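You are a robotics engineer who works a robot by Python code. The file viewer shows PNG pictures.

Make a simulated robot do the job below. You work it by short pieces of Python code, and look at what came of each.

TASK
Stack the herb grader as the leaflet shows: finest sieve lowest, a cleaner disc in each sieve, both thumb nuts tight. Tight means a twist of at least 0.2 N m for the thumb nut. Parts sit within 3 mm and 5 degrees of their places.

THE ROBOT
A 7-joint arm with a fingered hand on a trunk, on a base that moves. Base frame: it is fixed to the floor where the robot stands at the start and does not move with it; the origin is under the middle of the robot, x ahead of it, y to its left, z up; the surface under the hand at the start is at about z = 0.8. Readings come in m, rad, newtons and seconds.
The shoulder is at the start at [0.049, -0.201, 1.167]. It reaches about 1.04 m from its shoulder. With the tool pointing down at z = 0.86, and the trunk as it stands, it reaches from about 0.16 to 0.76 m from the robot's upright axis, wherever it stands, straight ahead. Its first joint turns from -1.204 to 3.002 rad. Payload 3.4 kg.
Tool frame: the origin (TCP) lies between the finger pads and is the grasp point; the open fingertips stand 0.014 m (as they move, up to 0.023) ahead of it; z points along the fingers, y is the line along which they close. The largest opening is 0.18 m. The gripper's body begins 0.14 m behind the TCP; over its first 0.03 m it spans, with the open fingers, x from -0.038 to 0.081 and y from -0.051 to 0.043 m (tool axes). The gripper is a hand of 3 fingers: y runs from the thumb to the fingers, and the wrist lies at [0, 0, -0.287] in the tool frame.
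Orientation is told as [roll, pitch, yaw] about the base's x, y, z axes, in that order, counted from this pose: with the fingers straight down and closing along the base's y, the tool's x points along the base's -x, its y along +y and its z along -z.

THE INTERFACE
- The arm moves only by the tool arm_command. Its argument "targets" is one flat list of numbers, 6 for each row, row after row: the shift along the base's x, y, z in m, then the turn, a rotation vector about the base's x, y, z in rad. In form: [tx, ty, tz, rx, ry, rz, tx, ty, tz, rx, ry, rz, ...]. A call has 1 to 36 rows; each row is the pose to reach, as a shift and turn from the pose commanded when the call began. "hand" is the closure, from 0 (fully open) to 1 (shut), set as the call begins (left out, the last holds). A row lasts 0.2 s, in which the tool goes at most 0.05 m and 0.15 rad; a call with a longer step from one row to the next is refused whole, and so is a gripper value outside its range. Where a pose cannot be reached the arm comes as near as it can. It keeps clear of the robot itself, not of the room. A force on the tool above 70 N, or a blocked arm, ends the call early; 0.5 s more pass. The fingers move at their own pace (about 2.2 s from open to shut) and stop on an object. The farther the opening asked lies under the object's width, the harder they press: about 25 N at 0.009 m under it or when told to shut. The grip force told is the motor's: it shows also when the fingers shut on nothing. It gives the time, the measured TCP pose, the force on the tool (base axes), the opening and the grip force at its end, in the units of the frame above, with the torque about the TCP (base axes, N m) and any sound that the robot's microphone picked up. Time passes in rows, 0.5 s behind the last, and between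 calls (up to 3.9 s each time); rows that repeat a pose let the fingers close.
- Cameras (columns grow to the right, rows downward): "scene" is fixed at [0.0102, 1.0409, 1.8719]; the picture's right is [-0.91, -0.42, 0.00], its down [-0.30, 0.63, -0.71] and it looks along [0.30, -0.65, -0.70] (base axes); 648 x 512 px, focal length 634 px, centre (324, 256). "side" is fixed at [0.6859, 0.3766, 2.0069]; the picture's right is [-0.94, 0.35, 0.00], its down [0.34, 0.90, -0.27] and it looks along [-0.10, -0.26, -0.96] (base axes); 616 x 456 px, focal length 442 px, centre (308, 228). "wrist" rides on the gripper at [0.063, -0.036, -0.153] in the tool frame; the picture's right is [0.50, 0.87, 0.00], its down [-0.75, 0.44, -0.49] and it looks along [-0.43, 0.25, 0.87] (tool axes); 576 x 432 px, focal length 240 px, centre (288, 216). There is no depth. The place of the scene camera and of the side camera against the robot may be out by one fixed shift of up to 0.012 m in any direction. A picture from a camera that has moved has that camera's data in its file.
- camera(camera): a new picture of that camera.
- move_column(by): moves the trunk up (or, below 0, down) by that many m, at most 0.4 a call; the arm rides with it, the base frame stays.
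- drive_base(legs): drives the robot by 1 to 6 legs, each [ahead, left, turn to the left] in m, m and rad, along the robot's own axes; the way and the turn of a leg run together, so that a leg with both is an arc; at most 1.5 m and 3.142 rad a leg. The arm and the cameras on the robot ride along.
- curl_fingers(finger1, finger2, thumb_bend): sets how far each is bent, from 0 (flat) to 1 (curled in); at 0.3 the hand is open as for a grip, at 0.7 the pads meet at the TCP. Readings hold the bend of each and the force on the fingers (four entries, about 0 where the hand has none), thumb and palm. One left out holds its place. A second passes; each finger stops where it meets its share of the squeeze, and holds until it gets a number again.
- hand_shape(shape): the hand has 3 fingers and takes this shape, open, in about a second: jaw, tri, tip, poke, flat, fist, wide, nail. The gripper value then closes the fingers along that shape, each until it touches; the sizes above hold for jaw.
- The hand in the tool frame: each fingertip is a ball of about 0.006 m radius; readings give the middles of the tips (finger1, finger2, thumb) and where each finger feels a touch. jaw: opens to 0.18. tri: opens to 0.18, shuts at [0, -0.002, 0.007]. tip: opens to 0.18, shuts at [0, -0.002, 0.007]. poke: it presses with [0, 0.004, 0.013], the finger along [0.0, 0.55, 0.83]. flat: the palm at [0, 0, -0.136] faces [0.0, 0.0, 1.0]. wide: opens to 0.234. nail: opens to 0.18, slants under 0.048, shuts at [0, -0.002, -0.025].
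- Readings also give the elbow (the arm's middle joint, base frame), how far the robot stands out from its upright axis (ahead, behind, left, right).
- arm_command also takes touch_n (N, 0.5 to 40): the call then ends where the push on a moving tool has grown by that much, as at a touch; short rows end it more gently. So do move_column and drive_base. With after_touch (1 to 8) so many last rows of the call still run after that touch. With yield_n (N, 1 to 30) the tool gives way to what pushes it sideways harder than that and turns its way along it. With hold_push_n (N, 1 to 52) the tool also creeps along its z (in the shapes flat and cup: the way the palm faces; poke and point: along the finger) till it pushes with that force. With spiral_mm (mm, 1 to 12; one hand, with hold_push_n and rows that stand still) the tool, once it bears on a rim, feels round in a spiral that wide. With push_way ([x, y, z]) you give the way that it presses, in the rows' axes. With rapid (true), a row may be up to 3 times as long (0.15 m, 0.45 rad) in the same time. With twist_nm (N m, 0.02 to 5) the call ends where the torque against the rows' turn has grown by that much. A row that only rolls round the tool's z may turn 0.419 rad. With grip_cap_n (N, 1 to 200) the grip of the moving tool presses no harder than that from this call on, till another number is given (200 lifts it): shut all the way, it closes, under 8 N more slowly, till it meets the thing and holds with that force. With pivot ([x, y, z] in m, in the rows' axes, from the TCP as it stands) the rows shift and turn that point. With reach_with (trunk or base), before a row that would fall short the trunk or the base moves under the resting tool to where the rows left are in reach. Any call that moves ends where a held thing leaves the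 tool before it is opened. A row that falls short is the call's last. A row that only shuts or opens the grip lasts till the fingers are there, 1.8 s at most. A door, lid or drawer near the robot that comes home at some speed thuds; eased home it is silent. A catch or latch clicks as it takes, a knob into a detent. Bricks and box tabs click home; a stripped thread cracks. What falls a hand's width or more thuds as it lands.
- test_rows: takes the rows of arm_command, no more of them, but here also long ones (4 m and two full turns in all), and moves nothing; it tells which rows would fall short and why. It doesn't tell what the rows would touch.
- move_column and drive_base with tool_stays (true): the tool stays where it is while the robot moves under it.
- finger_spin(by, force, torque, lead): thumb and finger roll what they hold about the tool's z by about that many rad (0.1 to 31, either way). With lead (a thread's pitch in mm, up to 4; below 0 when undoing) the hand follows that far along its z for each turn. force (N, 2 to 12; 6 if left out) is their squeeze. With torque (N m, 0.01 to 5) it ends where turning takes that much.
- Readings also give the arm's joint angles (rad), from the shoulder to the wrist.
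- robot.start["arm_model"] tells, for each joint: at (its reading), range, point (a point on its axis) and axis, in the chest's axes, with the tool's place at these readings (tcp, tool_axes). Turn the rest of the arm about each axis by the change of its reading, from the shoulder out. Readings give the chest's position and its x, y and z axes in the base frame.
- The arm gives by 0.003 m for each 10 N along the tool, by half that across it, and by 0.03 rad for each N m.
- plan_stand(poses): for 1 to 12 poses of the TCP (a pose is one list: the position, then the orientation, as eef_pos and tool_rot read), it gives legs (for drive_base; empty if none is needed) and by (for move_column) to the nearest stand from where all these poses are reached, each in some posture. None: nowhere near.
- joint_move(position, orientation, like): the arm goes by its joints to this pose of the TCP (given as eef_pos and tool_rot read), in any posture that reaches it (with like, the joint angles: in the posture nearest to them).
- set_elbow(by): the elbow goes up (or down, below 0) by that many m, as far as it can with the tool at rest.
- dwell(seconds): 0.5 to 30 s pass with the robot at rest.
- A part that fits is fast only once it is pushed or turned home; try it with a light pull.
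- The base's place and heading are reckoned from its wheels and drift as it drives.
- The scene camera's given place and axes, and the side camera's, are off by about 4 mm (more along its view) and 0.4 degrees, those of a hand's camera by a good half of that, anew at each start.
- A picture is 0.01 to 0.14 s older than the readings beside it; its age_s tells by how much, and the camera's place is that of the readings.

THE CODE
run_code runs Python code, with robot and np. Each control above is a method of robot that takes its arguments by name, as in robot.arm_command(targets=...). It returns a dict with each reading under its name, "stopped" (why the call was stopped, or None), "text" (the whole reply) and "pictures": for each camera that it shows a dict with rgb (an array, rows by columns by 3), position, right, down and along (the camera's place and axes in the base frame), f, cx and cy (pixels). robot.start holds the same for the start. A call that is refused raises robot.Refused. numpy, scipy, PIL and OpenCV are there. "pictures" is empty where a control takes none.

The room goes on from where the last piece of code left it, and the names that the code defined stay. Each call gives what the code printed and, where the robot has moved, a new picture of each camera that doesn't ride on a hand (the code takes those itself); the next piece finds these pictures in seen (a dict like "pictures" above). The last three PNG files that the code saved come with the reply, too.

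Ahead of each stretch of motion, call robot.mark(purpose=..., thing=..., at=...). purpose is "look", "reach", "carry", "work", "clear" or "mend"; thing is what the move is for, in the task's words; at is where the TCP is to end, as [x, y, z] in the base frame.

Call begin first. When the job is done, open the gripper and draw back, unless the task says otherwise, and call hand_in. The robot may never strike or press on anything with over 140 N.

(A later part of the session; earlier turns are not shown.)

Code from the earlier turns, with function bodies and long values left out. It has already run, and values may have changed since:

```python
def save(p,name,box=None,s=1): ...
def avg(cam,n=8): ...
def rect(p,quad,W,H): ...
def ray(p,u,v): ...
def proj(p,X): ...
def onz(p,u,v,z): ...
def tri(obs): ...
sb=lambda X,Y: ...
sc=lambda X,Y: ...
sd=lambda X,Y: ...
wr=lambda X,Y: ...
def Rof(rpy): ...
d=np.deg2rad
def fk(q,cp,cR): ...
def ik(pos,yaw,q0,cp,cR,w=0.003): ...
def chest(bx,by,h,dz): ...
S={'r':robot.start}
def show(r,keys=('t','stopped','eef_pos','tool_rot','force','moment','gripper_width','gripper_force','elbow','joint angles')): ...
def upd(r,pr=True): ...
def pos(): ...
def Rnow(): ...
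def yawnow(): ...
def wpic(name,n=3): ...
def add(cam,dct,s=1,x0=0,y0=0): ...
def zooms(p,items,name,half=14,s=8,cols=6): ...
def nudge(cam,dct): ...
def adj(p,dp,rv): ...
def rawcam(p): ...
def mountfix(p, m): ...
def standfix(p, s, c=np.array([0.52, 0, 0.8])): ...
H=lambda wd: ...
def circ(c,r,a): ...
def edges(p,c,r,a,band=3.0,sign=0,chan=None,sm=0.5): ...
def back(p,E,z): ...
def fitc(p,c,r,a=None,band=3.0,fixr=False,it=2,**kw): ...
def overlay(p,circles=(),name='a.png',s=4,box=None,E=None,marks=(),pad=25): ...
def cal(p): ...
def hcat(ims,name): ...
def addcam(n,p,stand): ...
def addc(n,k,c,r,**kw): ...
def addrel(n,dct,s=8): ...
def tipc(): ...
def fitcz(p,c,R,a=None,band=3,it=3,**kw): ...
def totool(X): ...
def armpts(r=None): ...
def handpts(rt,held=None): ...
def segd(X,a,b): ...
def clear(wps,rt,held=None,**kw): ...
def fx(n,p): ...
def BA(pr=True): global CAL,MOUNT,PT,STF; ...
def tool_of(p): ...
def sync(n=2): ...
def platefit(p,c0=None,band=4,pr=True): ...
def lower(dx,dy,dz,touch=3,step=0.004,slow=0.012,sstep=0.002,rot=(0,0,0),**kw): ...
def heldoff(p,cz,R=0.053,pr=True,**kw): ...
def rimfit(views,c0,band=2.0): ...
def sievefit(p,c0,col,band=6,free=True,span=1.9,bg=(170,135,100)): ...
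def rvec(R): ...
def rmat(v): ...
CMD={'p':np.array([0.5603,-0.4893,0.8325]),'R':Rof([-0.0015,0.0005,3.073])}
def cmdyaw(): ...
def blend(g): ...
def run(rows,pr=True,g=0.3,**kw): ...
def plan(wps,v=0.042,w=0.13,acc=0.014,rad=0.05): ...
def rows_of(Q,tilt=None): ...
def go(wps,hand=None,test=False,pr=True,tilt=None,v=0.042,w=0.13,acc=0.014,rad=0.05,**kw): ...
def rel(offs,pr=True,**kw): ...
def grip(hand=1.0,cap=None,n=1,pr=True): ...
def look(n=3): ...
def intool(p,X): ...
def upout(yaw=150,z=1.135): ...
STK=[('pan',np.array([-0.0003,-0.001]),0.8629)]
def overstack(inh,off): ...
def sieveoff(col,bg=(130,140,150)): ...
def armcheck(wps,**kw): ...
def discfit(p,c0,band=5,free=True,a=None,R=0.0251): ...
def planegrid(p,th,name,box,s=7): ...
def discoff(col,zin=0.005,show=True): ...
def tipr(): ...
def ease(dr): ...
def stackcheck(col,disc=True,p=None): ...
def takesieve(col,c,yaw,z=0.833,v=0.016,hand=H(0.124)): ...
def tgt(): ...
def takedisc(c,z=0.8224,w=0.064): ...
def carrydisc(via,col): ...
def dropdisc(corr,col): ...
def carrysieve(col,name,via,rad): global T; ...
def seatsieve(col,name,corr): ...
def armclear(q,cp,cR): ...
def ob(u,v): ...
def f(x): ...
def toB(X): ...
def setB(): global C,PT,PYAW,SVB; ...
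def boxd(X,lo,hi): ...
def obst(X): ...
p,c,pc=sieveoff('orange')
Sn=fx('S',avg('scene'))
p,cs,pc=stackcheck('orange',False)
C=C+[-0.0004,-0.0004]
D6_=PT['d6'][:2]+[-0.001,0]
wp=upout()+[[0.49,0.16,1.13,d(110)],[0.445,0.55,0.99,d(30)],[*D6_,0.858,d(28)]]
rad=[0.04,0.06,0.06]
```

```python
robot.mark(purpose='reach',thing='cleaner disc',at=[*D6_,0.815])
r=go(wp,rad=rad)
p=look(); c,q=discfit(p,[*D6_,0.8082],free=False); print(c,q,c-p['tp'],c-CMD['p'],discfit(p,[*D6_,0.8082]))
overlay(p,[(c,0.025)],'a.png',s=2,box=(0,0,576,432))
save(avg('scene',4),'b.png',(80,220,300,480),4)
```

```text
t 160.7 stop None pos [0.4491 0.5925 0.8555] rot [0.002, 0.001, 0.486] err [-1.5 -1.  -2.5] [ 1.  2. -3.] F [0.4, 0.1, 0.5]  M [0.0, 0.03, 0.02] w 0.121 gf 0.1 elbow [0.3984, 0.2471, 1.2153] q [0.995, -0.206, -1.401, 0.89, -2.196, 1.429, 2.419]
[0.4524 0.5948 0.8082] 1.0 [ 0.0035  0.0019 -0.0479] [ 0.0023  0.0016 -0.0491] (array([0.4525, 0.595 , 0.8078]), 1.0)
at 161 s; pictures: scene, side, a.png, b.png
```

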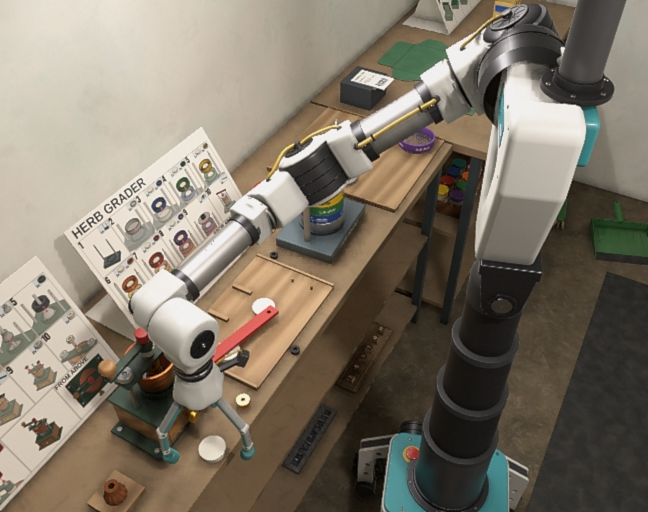

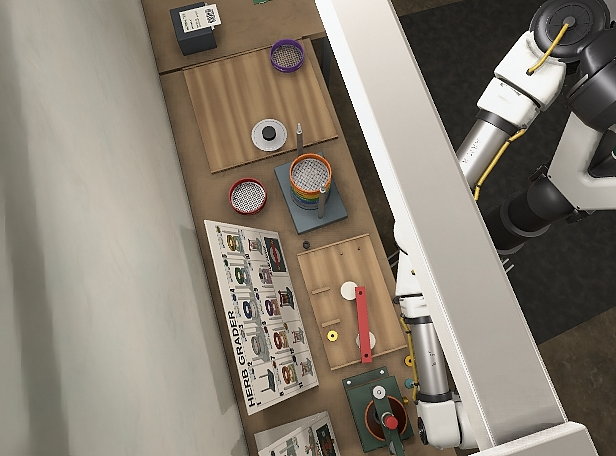

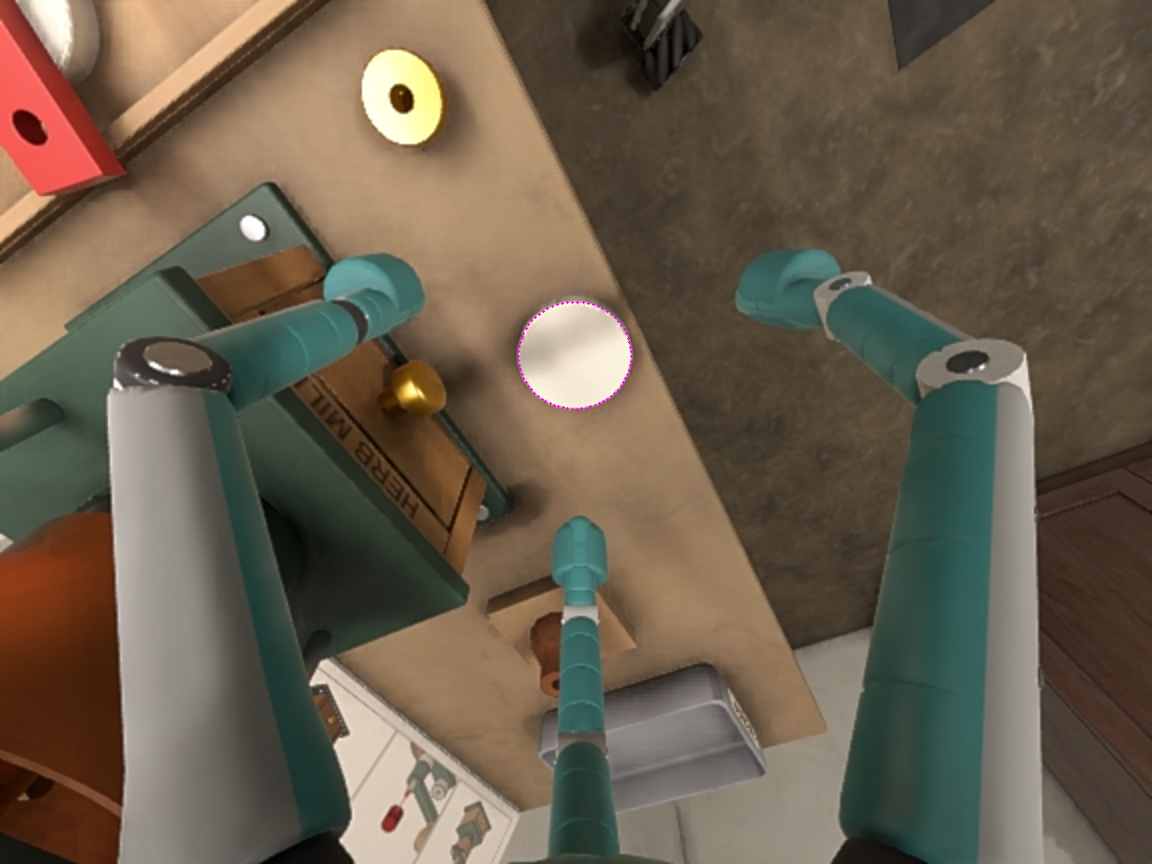

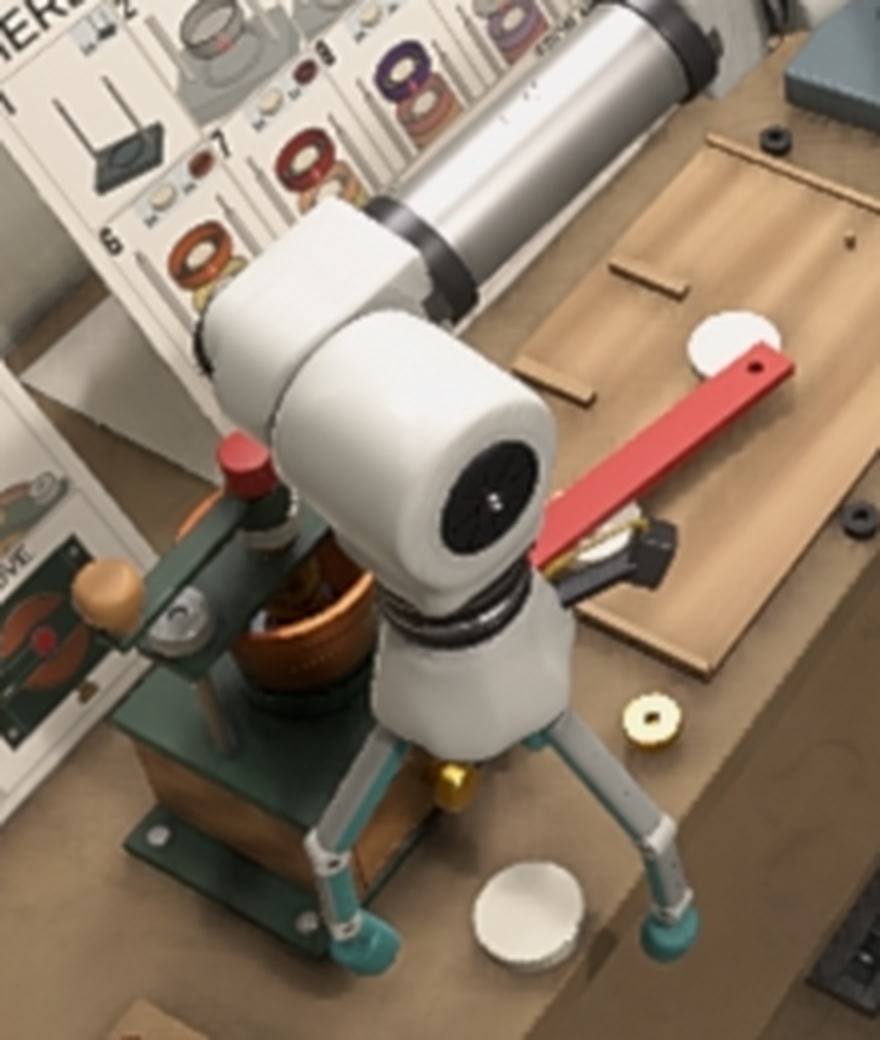

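```python
inhD=takedisc([0.453,0.5952],z=0.8152,w=0.063)
```

```text
t 162.9 stop None pos [0.4544 0.5953 0.8162] rot [0.002, 0.001, 0.486] err [1.4 0.1 1. ] [ 1.  1. -2.] F [0.4, 0.1, 0.0]  M [0.0, -0.01, 0.01] w 0.063 gf 0.1 elbow [0.381, 0.2608, 1.2047] q [0.956, -0.253, -1.41, 0.744, -2.215, 1.34, 2.349]
[0.1, 0.1, 0.1, 0.0, 0.0, 0.1] None
t 164.4 stop None pos [0.4544 0.5952 0.816 ] rot [0.002, 0.001, 0.486] err [ 1.  -0.   0.5] [ 1.  1. -1.] F [0.7, 0.8, -0.5] [-0.17, -0.06, 0.16] M [0.01, 0.05, -0.01] w 0.0441 gf 8.1 elbow [0.381, 0.2608, 1.2047] q [0.955, -0.253, -1.41, 0.744, -2.217, 1.34, 2.351]
tips [[0.0264, 0.0171, 0.0073], [-0.0235, 0.0145, 0.0069], [-0.0004, -0.0282, 0.0063]] [7.4, 6.5, 0.1, 0.1, 7.9, 0.0] centre [0.0022 0.0008 0.0068 0.0291]
[[0.0228, 0.0142, 0.0072], [-0.0204, 0.0119, 0.0081], [-0.0008, -0.0249, 0.0068]]
[0.4506 0.597  0.8081] 0.84 tool [0.001  0.0013 0.0082]
at 164 s; pictures: scene, side, a.png
```

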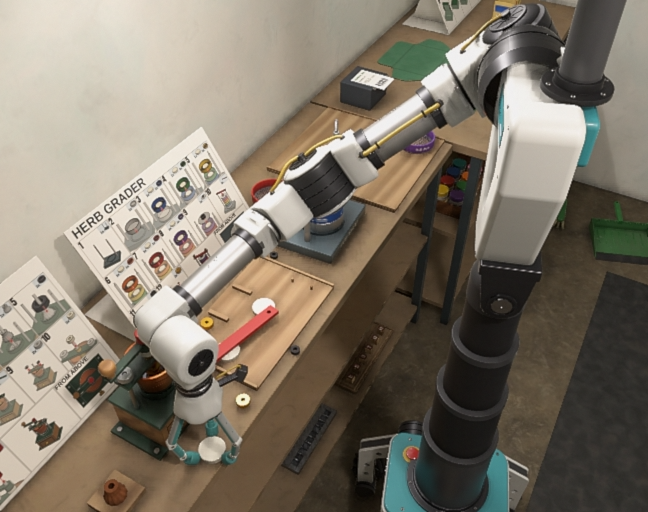

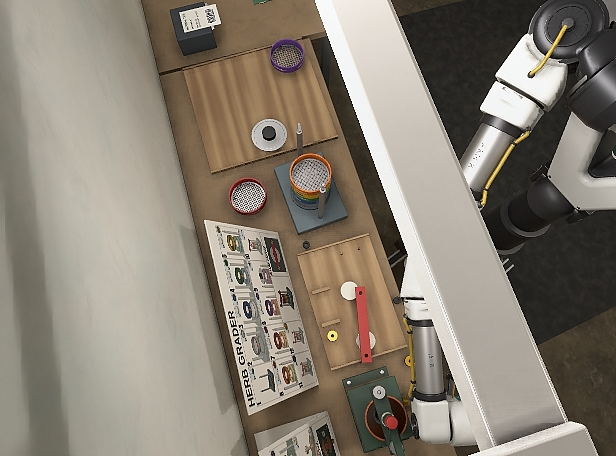

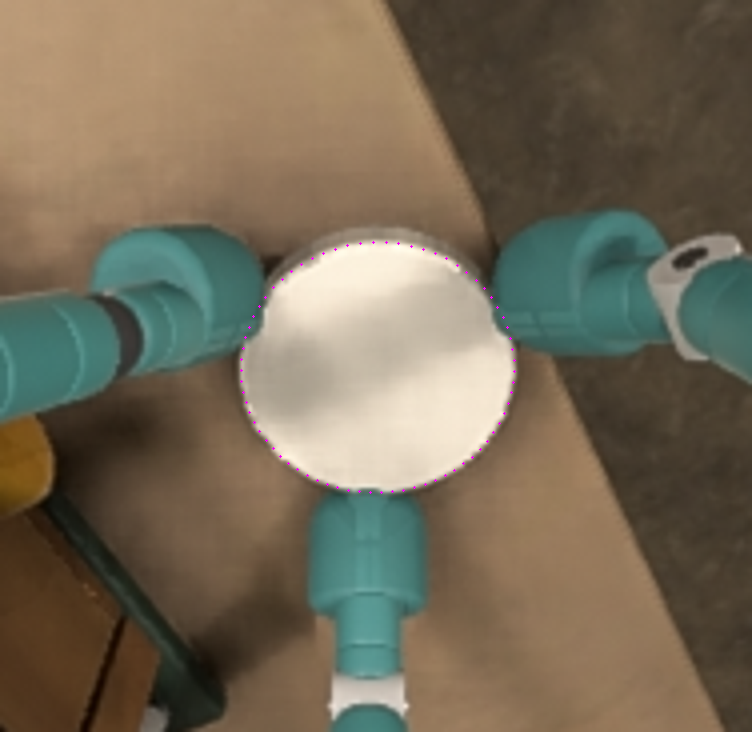

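```python
p0=CMD['p']
corr=carrydisc([[p0[0],p0[1],0.89,d(28)],[0.455,0.50,1.0,d(40)],[0.49,0.15,1.115,d(140)]],'orange')
```

```text
29 rows {'rod1top': (0.026, [0.52, -0.04, 0.99]), 'rod2top': (0.022, [0.52, -0.04, 0.99]), 'mill': (0.011, [0.45, 0.6, 0.82])}
Traceback (most recent call last):
  File "code73", line 3, in <module>
    corr=carrydisc([[p0[0],p0[1],0.89,d(28)],[0.455,0.50,1.0,d(40)],[0.49,0.15,1.115,d(140)]],'orange')
  File "code53", line 6, in carrydisc
    m=clear(wp,0.03,'disc',rad=rad); assert m>0.014 and go(wp,test=True,rad=rad)
                                            ^^^^^^^^^^^^^^^^^^^^^^^^^^^^^^^^^^^^
AssertionError
at 164 s; pictures: none, as the robot has not moved
```

```python
def carrydisc(via,col,mm=0.014):
    T=overstack(inhD*0.6,STK[-1][1]*0.7); p0=CMD['p']
    wp=via+[[*T,1.13,d(150)],[*T,STK[-1][2]+0.019,d(150)]]
    rad=[0.05]*(len(via)-1)+[0.06,0.045]
    m=clear(wp,0.03,'disc',rad=rad); assert m>mm and go(wp,test=True,rad=rad)
    robot.mark(purpose='carry',thing='cleaner disc',at=[*T,STK[-1][2]-0.002])
    r=go(wp,rad=rad); print(r['finger forces'],tipc())
    p,c,cs=discoff(col,0.0065)
    mid=0.5*c[:2]+0.5*p['tp'][:2]; corr=cs[:2]-STK[-1][1]*0.3-mid; print('raw corr',corr); return corr
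corr=carrydisc([[p0[0]-0.003,p0[1],0.89,d(28)],[0.452,0.50,1.0,d(40)],[0.49,0.15,1.115,d(140)]],'orange',mm=0.009)
```

```text
29 rows {'rod1top': (0.026, [0.52, -0.04, 0.99]), 'rod2top': (0.021, [0.52, -0.04, 0.99]), 'mill': (0.012, [0.45, 0.6, 0.83])}
29 every row is in reach
t 170.8 stop None pos [ 0.5263 -0.038   0.9871] rot [0.003, 0.003, 2.615] err [ 2.1 -2.4  1.1] [-4. -1. -3.] F [0.6, 0.2, -0.8]  M [0.0, -0.01, 0.02] w 0.0445 gf 7.9 elbow [0.2836, -0.2795, 1.3719] q [1.031, 1.424, -1.325, 1.904, -1.756, 1.325, -0.307]
[8.0, 6.5, 0.0, 0.1, 7.9, 0.1] [0.0027 0.0002 0.0067 0.0286]
sieve [ 0.5252 -0.0361  0.9671] 0.98 disc [ 0.5279 -0.0377  0.9803] 0.73 tool [0.0014 0.0002 0.007 ] OFF [ 0.0026 -0.0017]
raw corr [-0.0021  0.0007]
at 171 s; pictures: scene, side, a.png
```

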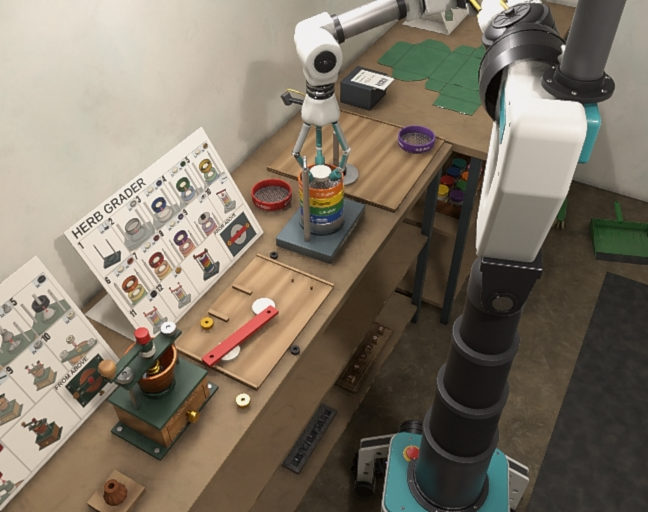

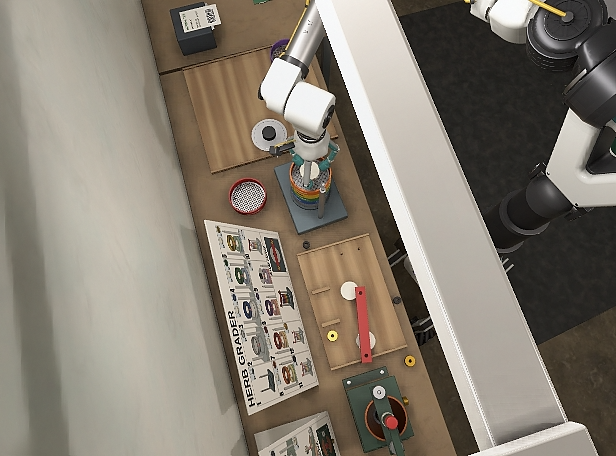

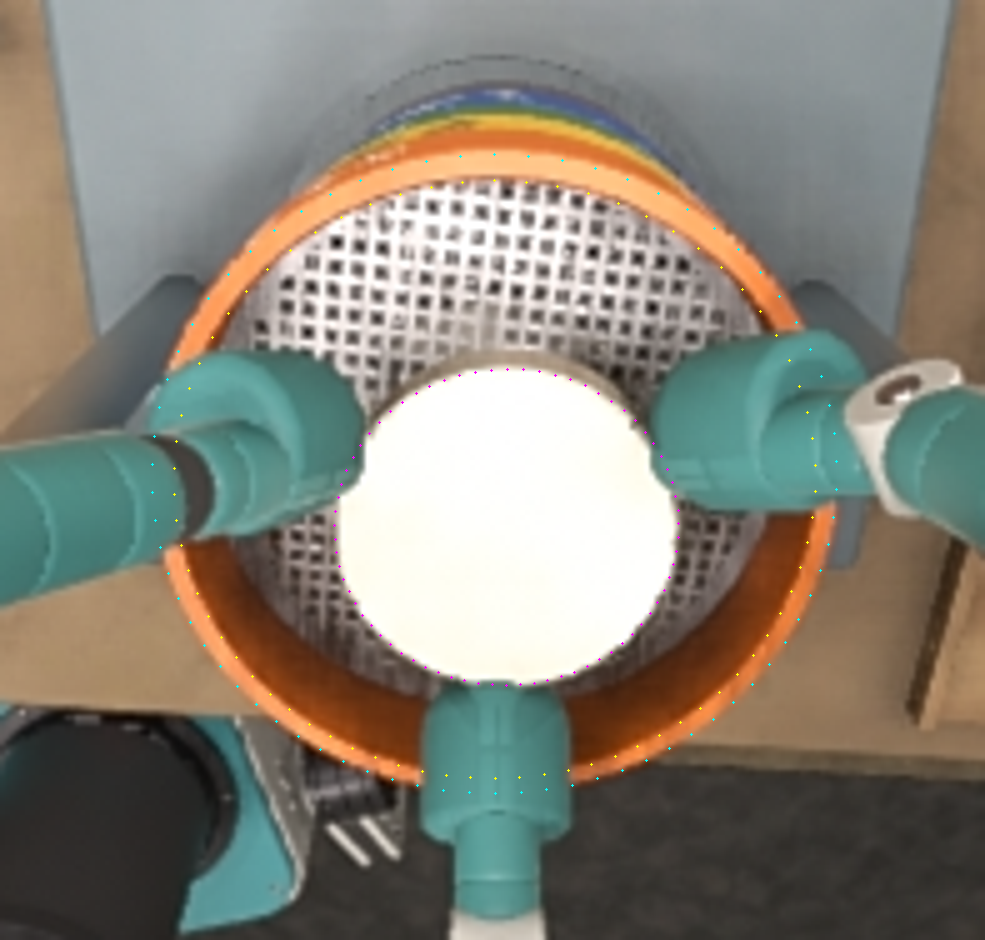

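```python
def dropdisc(corr,col,dz=0.0008):
    r=lower(corr[0],corr[1],CMD['p'][2]-(STK[-1][2]-dz),touch=2.5,step=0.004,slow=0.006,sstep=0.003)
    p,c,cs=discoff(col,0.006,show=False)
    robot.mark(purpose='clear',thing='cleaner disc',at=[*CMD['p'][:2],1.12])
    r=grip(H(0.054),pr=False); print(tipr(),r['finger forces'],r.get('touch'),r['force'])
    p,cs,pc=stackcheck(col); STK[-1]=(STK[-1][0],cs[:2]-pc,STK[-1][2]); overlay(p,[(cs,0.053)],'a.png',s=4,pad=30)
dropdisc([-0.0015,-0.0001],'orange')
```

```text
t 173.2 stop None pos [ 0.5225 -0.0374  0.9672] rot [0.001, 0.002, 2.615] err [-0.8 -1.   1. ] [-1. -1. -2.] F [0.1, 0.3, -0.5]  M [0.0, 0.0, 0.0] w 0.0458 gf 8.6 elbow [0.2898, -0.2774, 1.3715] q [1.051, 1.41, -1.401, 1.89, -1.778, 1.272, -0.295]
sieve [ 0.5257 -0.0359  0.9663] 0.98 disc [ 0.5252 -0.036   0.9576] 0.72 tool [0.0011 0.0004 0.0079] OFF [-0.0005 -0.    ]
[0.0337 0.032  0.0327] [0.1, 1.2, 0.1, 0.0, 0.0, 0.0] [None, [-0.041, 0.0232, -0.0032], None] [1.1, -0.2, 0.5]
plate [ 0.5253 -0.0371] sieve [ 0.5242 -0.0355  0.9656] 0.99 off [-0.0011  0.0016]
disc [ 0.5237 -0.0355  0.9541] 0.76 [ 0.5233 -0.0356  0.9533] 0.83 off sieve [-0.0005 -0.    ] off axis [-0.0016  0.0016]
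at 175 s; pictures: scene, side, a.png
```

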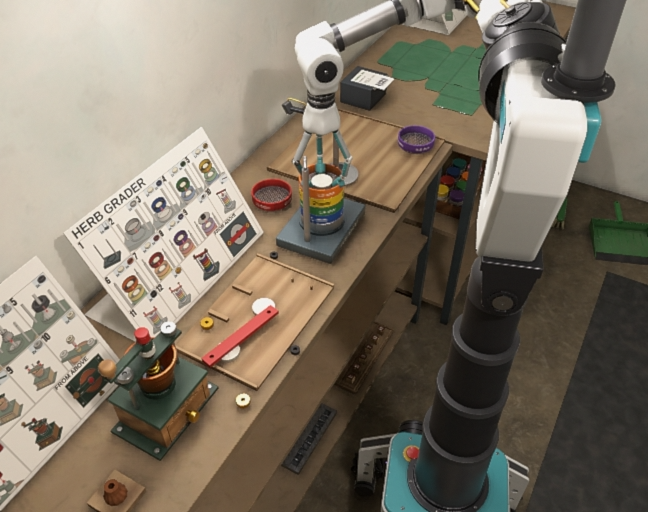

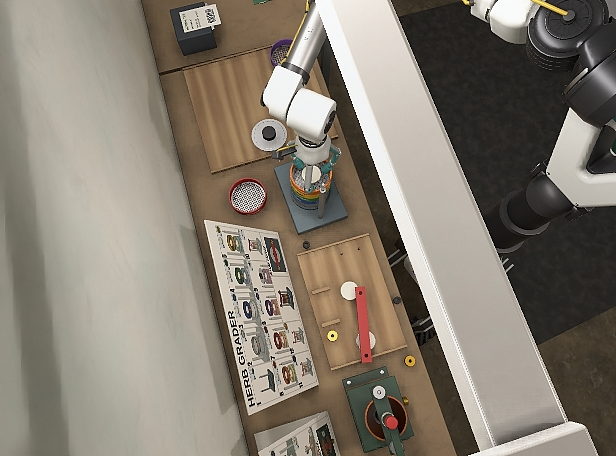

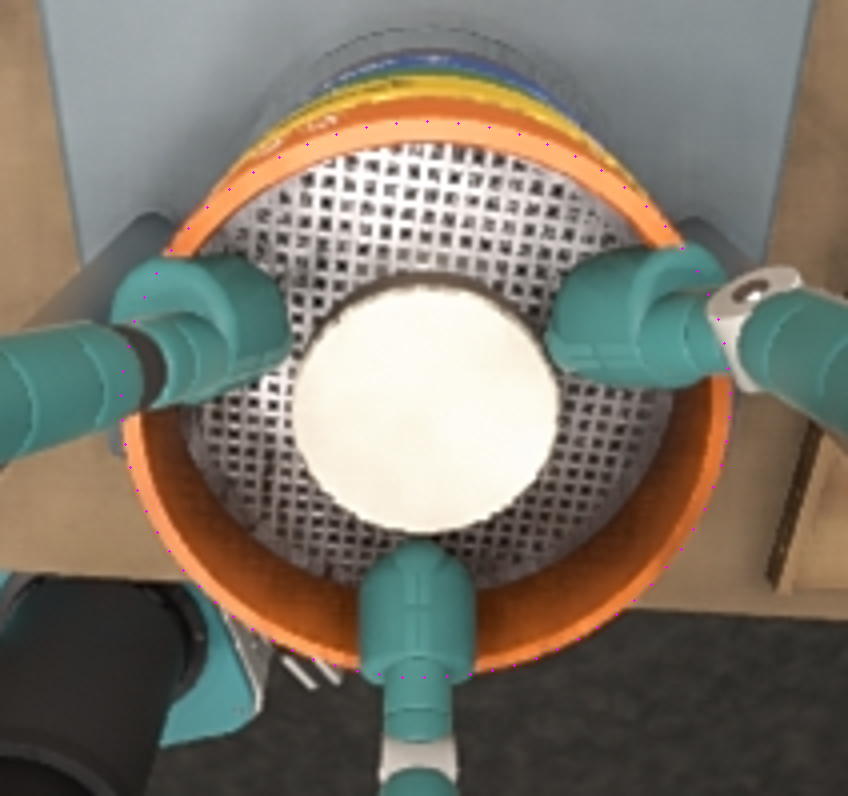

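```python
Rd=SVB['red'][:2]+[0.0005,0]; print(Rd)
wp=upout(z=1.10)+[[0.685,-0.08,1.085,d(148)],[*Rd,0.905,d(145)]]
rad=[0.05,0.06]
m=clear(wp,0.034,rad=rad); ok=go(wp+[[*Rd,0.825,d(145)]],test=True,rad=rad+[0.01]); armcheck(wp+[[*Rd,0.825,d(145)]],rad=rad+[0.01]); assert m>0.014 and ok
robot.mark(purpose='reach',thing='red sieve (4 mm)',at=[*Rd,0.825])
r=go(wp,rad=rad)
p=look(); c,q=sievefit(p,[*Rd,0.8288],'red'); print(c,q,c-p['tp'],c-CMD['p'])
overlay(p,[(c,0.053),(c,0.0497)],'a.png',s=2,box=(0,0,576,432))
clear([[*Rd,0.825,d(145)]],0.068);
```

```text
[ 0.6937 -0.0888]
14 rows {'rod1top': (0.023, [0.52, -0.04, 0.98]), 'rod2top': (0.021, [0.52, -0.04, 0.98]), 'leaflet': (0.051, [0.69, -0.09, 0.9])}
16 every row is in reach
arm (0.091, 'rod1top', array([ 0.69, -0.09,  0.82]), array([ 0.39, -0.18,  1.27])) last q [ 0.94  0.95 -1.34  0.91 -1.68  1.12 -0.77] elbow [ 0.3868 -0.1816  1.269 ] 0.0
t 178.0 stop None pos [ 0.6934 -0.0884  0.903 ] rot [0.005, -0.005, 2.528] err [-0.3  0.4 -2. ] [-1.  7. -3.] F [0.9, -0.5, 0.1]  M [-0.01, -0.01, -0.03] w 0.0538 gf 0.0 elbow [0.3741, -0.207, 1.3116] q [1.016, 1.08, -1.302, 1.141, -1.721, 1.26, -0.668]
[ 0.6947 -0.0902  0.8287] 1.0 [ 0.0004 -0.003  -0.0749] [ 0.0011 -0.0015 -0.0757]
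5 rows {'leaflet': (0.042, [0.69, -0.09, 0.89])}
at 178 s; pictures: scene, side, a.png
```

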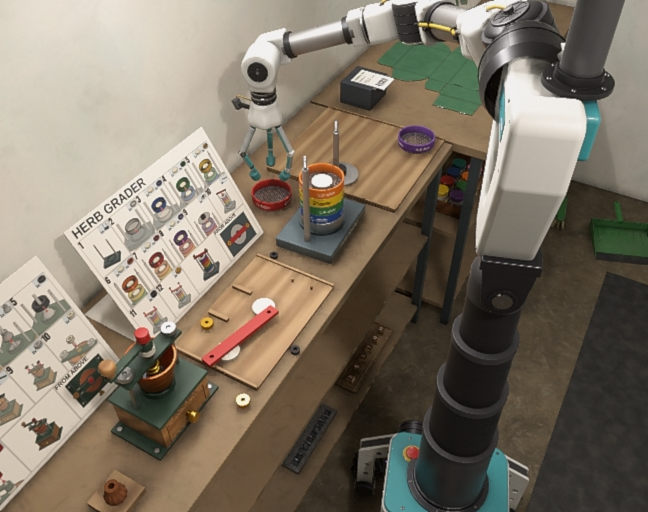

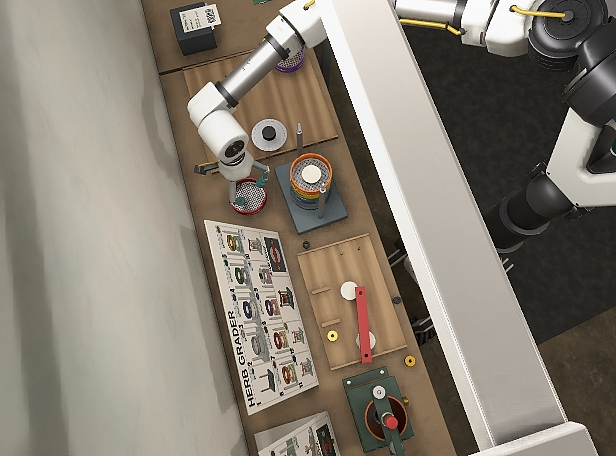

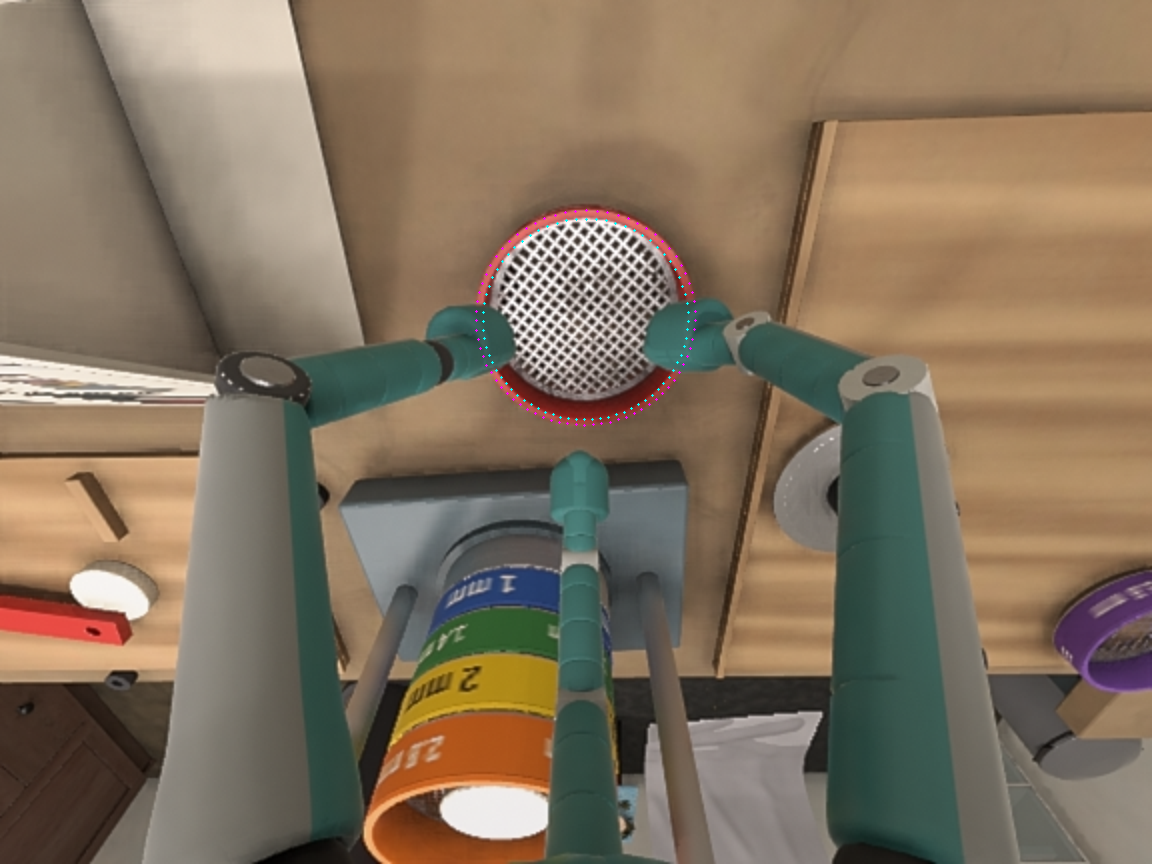

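```python
inh=takesieve('red',[0.6948,-0.0898],145,z=0.8248)
p0=CMD['p']
assert S['r']['gripper_force']>5 and 0.09<S['r']['gripper_width']<0.105
corr=carrysieve('red','red sieve (4 mm)',[[p0[0],p0[1],0.95,d(145)],[0.67,-0.075,1.135,d(149)]],[0.05,0.06,0.045])
```

```text
t 180.0 stop None pos [ 0.6934 -0.0871  0.8237] rot [-0.004, -0.003, 2.532] err [-1.4  2.7 -1.1] [5. 0. 1.] F [0.2, -0.6, 0.2]  M [-0.01, -0.05, -0.02] w 0.1249 gf 0.2 elbow [0.3805, -0.1799, 1.2762] q [0.916, 0.979, -1.309, 0.97, -1.709, 1.124, -0.744]
t 182.3 stop None pos [ 0.6933 -0.0872  0.8234] rot [-0.004, -0.005, 2.532] err [-1.1  1.8 -1.1] [5. 2. 1.] F [-0.3, 0.1, -0.4] [0.0, 0.03, -0.03] M [-0.01, -0.04, 0.01] w 0.0955 gf 7.8 elbow [0.3805, -0.1799, 1.2762] q [0.916, 0.979, -1.309, 0.97, -1.709, 1.126, -0.744]
tips [[0.0477, 0.0293, 0.007], [-0.0485, 0.028, 0.0073], [-0.0001, -0.0533, 0.0068]] [7.1, 6.6, 0.1, 0.0, 7.5, 0.0] centre [-0.      0.0018  0.007   0.0551]
[ 0.693  -0.0896  0.8287] 1.0 tool [-0.0009  0.0027 -0.0051]
[ 0.5256 -0.0349] 0.9878889187830547 [-0.0008  0.0011]
18 rows {'rod1top': (0.022, [0.53, -0.03, 1.0]), 'rod2top': (0.016, [0.53, -0.03, 1.05]), 'leaflet': (0.042, [0.69, -0.09, 0.91])}
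18 every row is in reach
t 187.0 stop None pos [ 0.5261 -0.0359  1.0014] rot [0.003, 0.0, 2.617] err [ 0.5 -1.  -0.5] [-3.  2. -1.] F [-0.6, -0.3, -1.5]  M [0.0, 0.01, -0.02] w 0.0954 gf 8.3 elbow [0.2837, -0.2814, 1.3768] q [1.045, 1.433, -1.309, 1.918, -1.74, 1.354, -0.309]
edges [ 0.0753     nan  0.1049 -0.1056] plate [ 0.5244 -0.0384] part [ 0.524  -0.0386  1.0072] 1.0 tool [-0.0007  0.0026 -0.0053] OFF [-0.0004 -0.0002]
raw corr [-0.0004  0.0012]
at 187 s; pictures: scene, side, a.png, b.png
```

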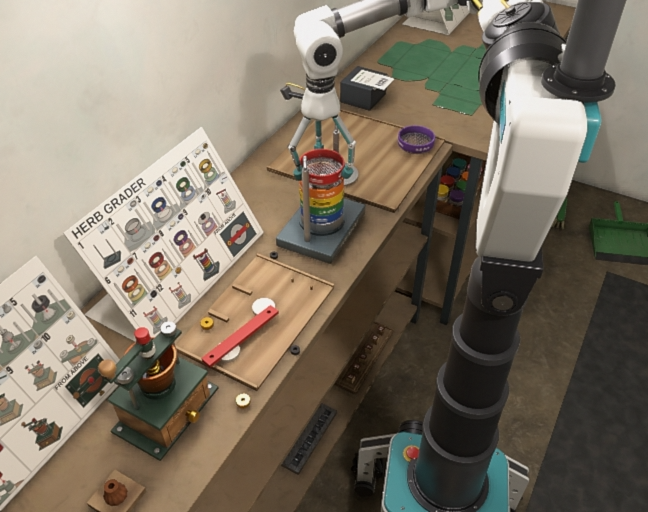

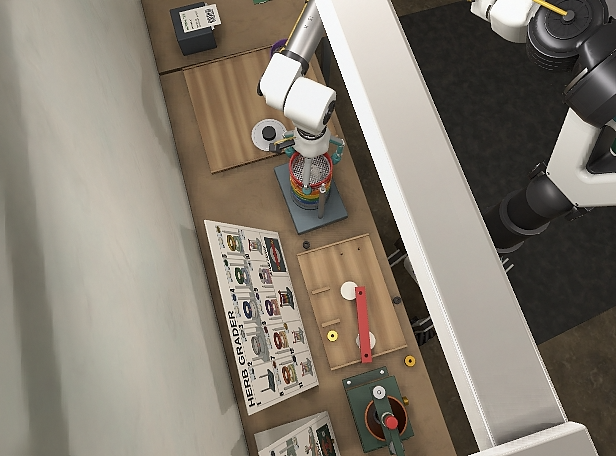

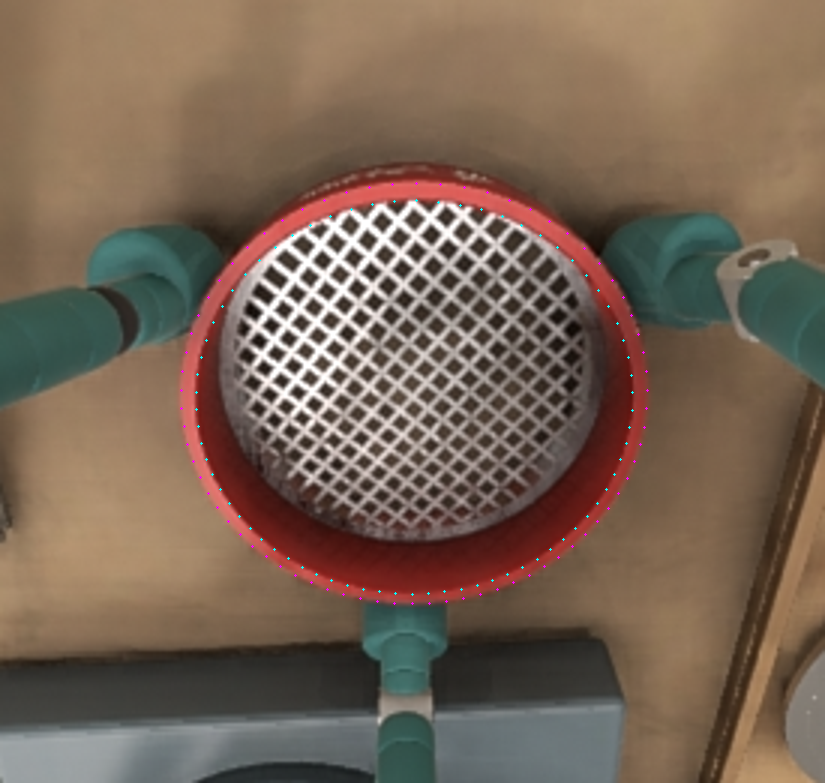

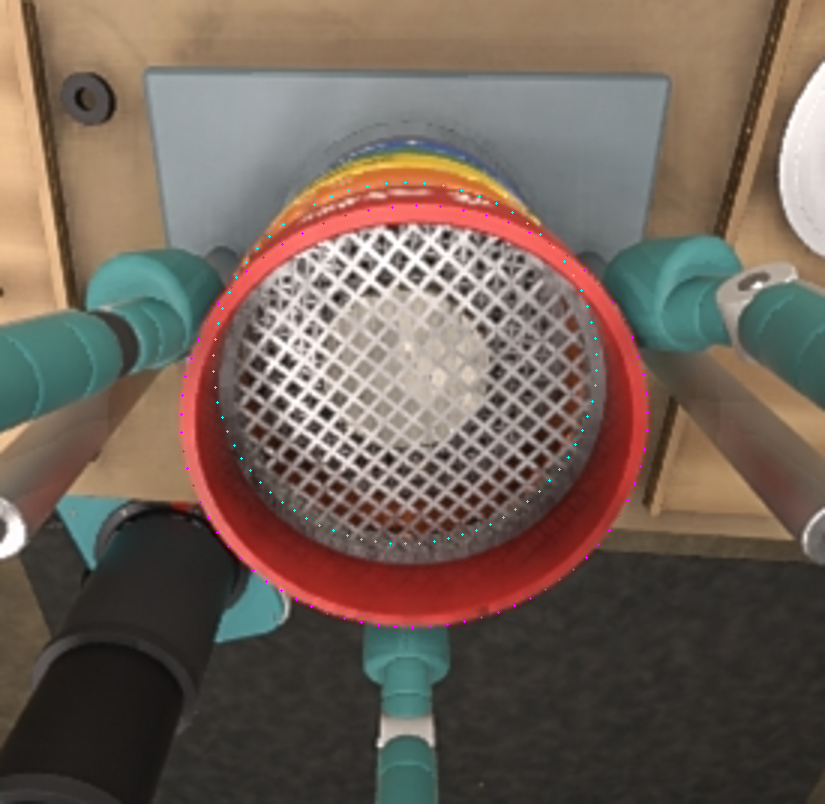

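```python
seatsieve('red','red sieve (4 mm)',[0.0003,0.0003])
```

```text
t 189.2 stop stopped in row 8: the force on the tool changed by as much a pos [ 0.5262 -0.037   0.9873] rot [0.003, -0.002, 2.617] err [ 0.2 -2.1  0. ] [-1.  3. -1.] F [-0.5, 0.7, 0.1]  M [0.04, 0.05, -0.02] w 0.0951 gf 8.1 elbow [0.2861, -0.2817, 1.3748] q [1.025, 1.421, -1.318, 1.902, -1.754, 1.328, -0.307]
edges [ 0.0748     nan  0.1065 -0.1044] plate [ 0.5239 -0.037 ] part [ 0.5236 -0.0362  0.9941] 1.0 tool [-0.0008  0.0028 -0.0055] OFF [-0.0003  0.0007]
pitch 0.026426362222636612
plate [ 0.5249 -0.038 ] sieve [ 0.5239 -0.0371  0.9936] 1.0 off [-0.001   0.0009]
released ('red', array([-0.001 ,  0.0009]), 0.9931)
at 191 s; pictures: scene, side, a.png
```

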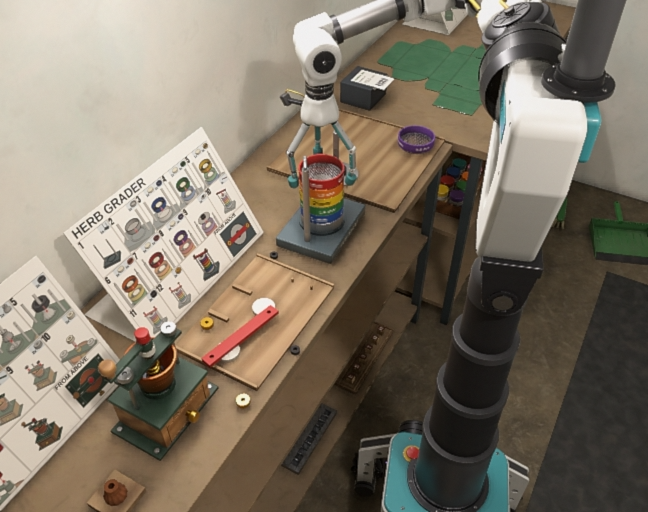

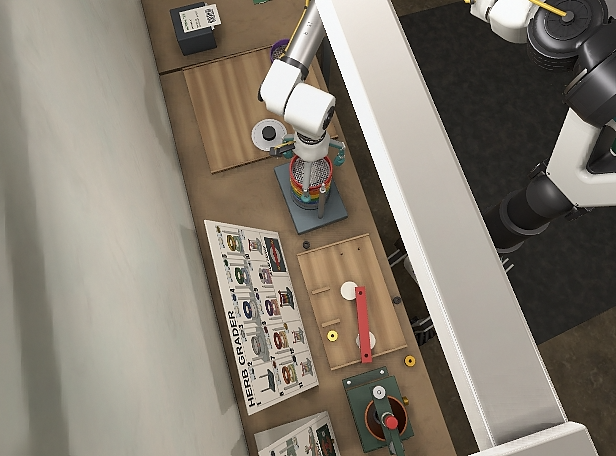

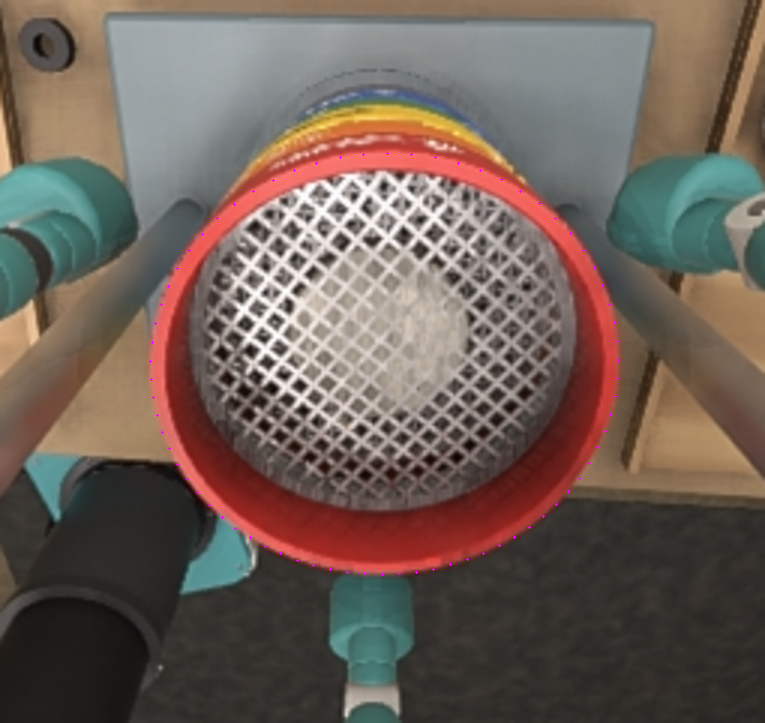

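```python
bc=(PT['bh1']+PT['bh2'])[:2]/2; bv=(PT['bh2']-PT['bh1'])[:2]; ba=np.rad2deg(np.arctan2(bv[1],bv[0])); print(bc,ba,np.linalg.norm(bv))
Tb=bc+0.007*np.array([np.cos(d(ba+90)),np.sin(d(ba+90))])
wp=upout()+[[0.51,0.16,1.13,d(120)],[*Tb,0.96,d(ba)],[*Tb,0.875,d(ba)]]
rad=[0.04,0.06,0.05]
m=clear(wp,0.067,rad=rad); ok=go(wp+[[*Tb,0.83,d(ba)]],test=True,rad=rad+[0.01]); armcheck(wp+[[*Tb,0.83,d(ba)]],rad=rad+[0.01]); assert m>0.014 and ok
robot.mark(purpose='reach',thing='red bar lying on the cleaner discs',at=[*Tb,0.832])
r=go(wp,rad=rad)
p=look(); pbar=p
overlay(p,[(PT['bh1'],0.0045),(PT['bh2'],0.0045)],'a.png',s=2,box=(0,0,576,432))
```

```text
[0.5283 0.3537] 72.44502319216882 0.15978654061162653
20 rows {'rod1top': (0.023, [0.53, -0.04, 0.99]), 'rod2top': (0.019, [0.53, -0.04, 0.99]), 'mill': (0.052, [0.52, 0.36, 0.88])}
21 every row is in reach
arm (0.04, 'rod2top', array([0.52, 0.36, 0.83]), array([0.44, 0.02, 1.2 ])) last q [ 0.94  0.38 -1.39  1.35 -2.13  1.39  1.52] elbow [0.4359 0.018  1.1975] 0.0
t 195.8 stop None pos [0.5213 0.3547 0.8739] rot [-0.005, -0.002, 1.265] err [-0.3 -1.2 -1.1] [ 0. -5.  1.] F [-0.3, 0.3, 0.4]  M [-0.02, 0.01, -0.02] w 0.1212 gf 0.1 elbow [0.445, 0.0133, 1.2148] q [0.97, 0.421, -1.353, 1.491, -2.122, 1.485, 1.581]
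at 196 s; pictures: scene, side, a.png
```

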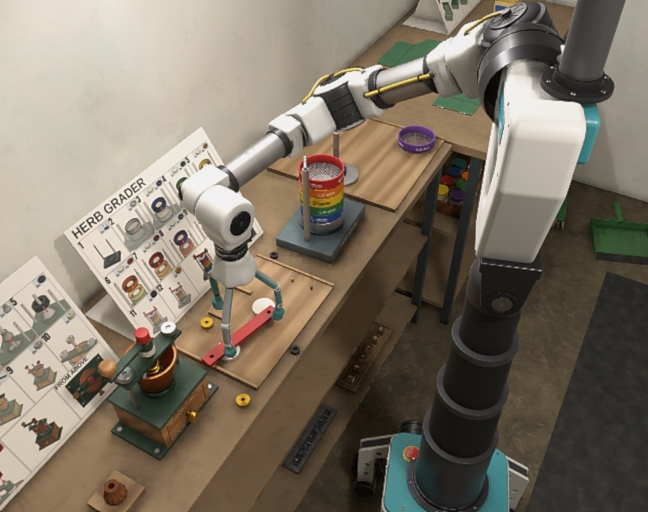

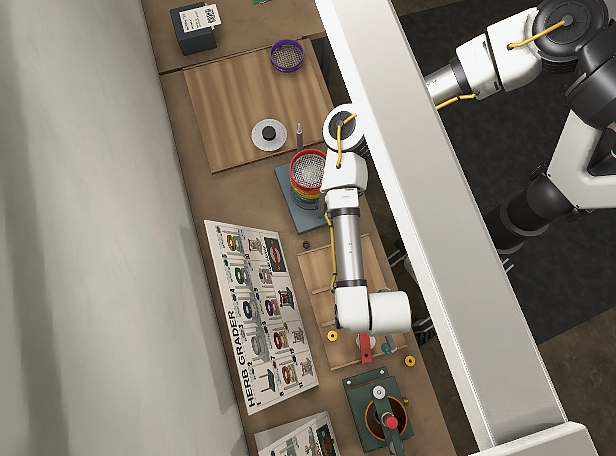

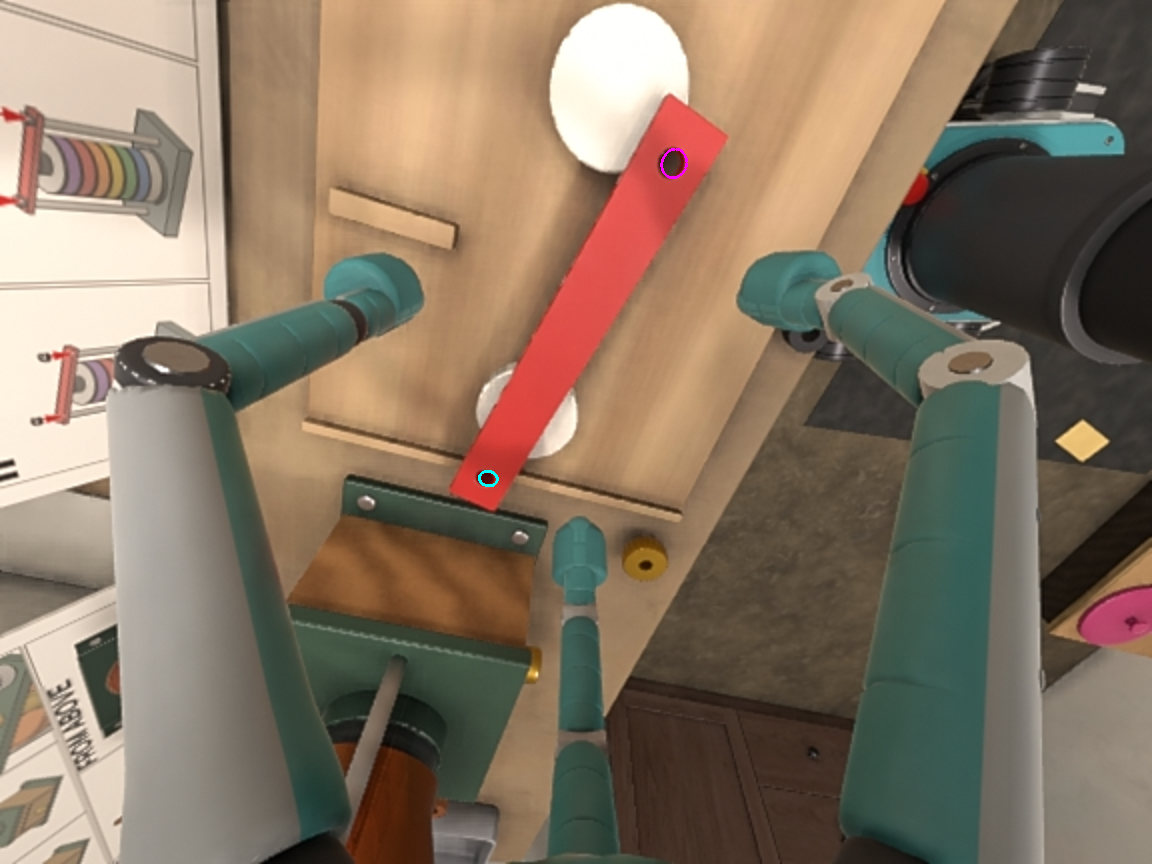

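```python
save(np.rot90(p['rgb'][20:230,0:115],-1).copy(),'b.png',s=6)
red=lambda im:im[...,0]-im[...,1]
def holefit(p,c0,r0=0.0045,band=3):
    c,r_,E,q=fitc(p,c0,r0,band=band,sign=-1,chan=lambda im:im[...,0]); return c,r_,q
h1=holefit(p,PT['bh1']); h2=holefit(p,PT['bh2']); print(h1,h2,np.linalg.norm(h1[0]-h2[0]))
cor=np.array([onz(p,u/2,v/2,0.8284) for u,v in[(670,95),(728,134),(495,511),(450,490)]]); print(cor,np.linalg.norm(cor[0]-cor[1]),np.linalg.norm(cor[1]-cor[2]),np.linalg.norm(cor[2]-cor[3]))
overlay(p,[(h1[0],h1[1]),(h2[0],h2[1])],'a.png',s=5,pad=35)
```

```text
(array([0.505 , 0.2778, 0.8284]), np.float64(0.0048324495971395365), np.float64(1.0)) (array([0.5537, 0.4304, 0.8289]), np.float64(0.004565578945970465), np.float64(1.0)) 0.16018607089003623
[[0.5118 0.2584 0.8284]
 [0.4883 0.2649 0.8284]
 [0.5461 0.4505 0.8284]
 [0.5704 0.4419 0.8284]] 0.024363560534836265 0.19440651696990813 0.02584320828740074
at 196 s; pictures: b.png, a.png
```

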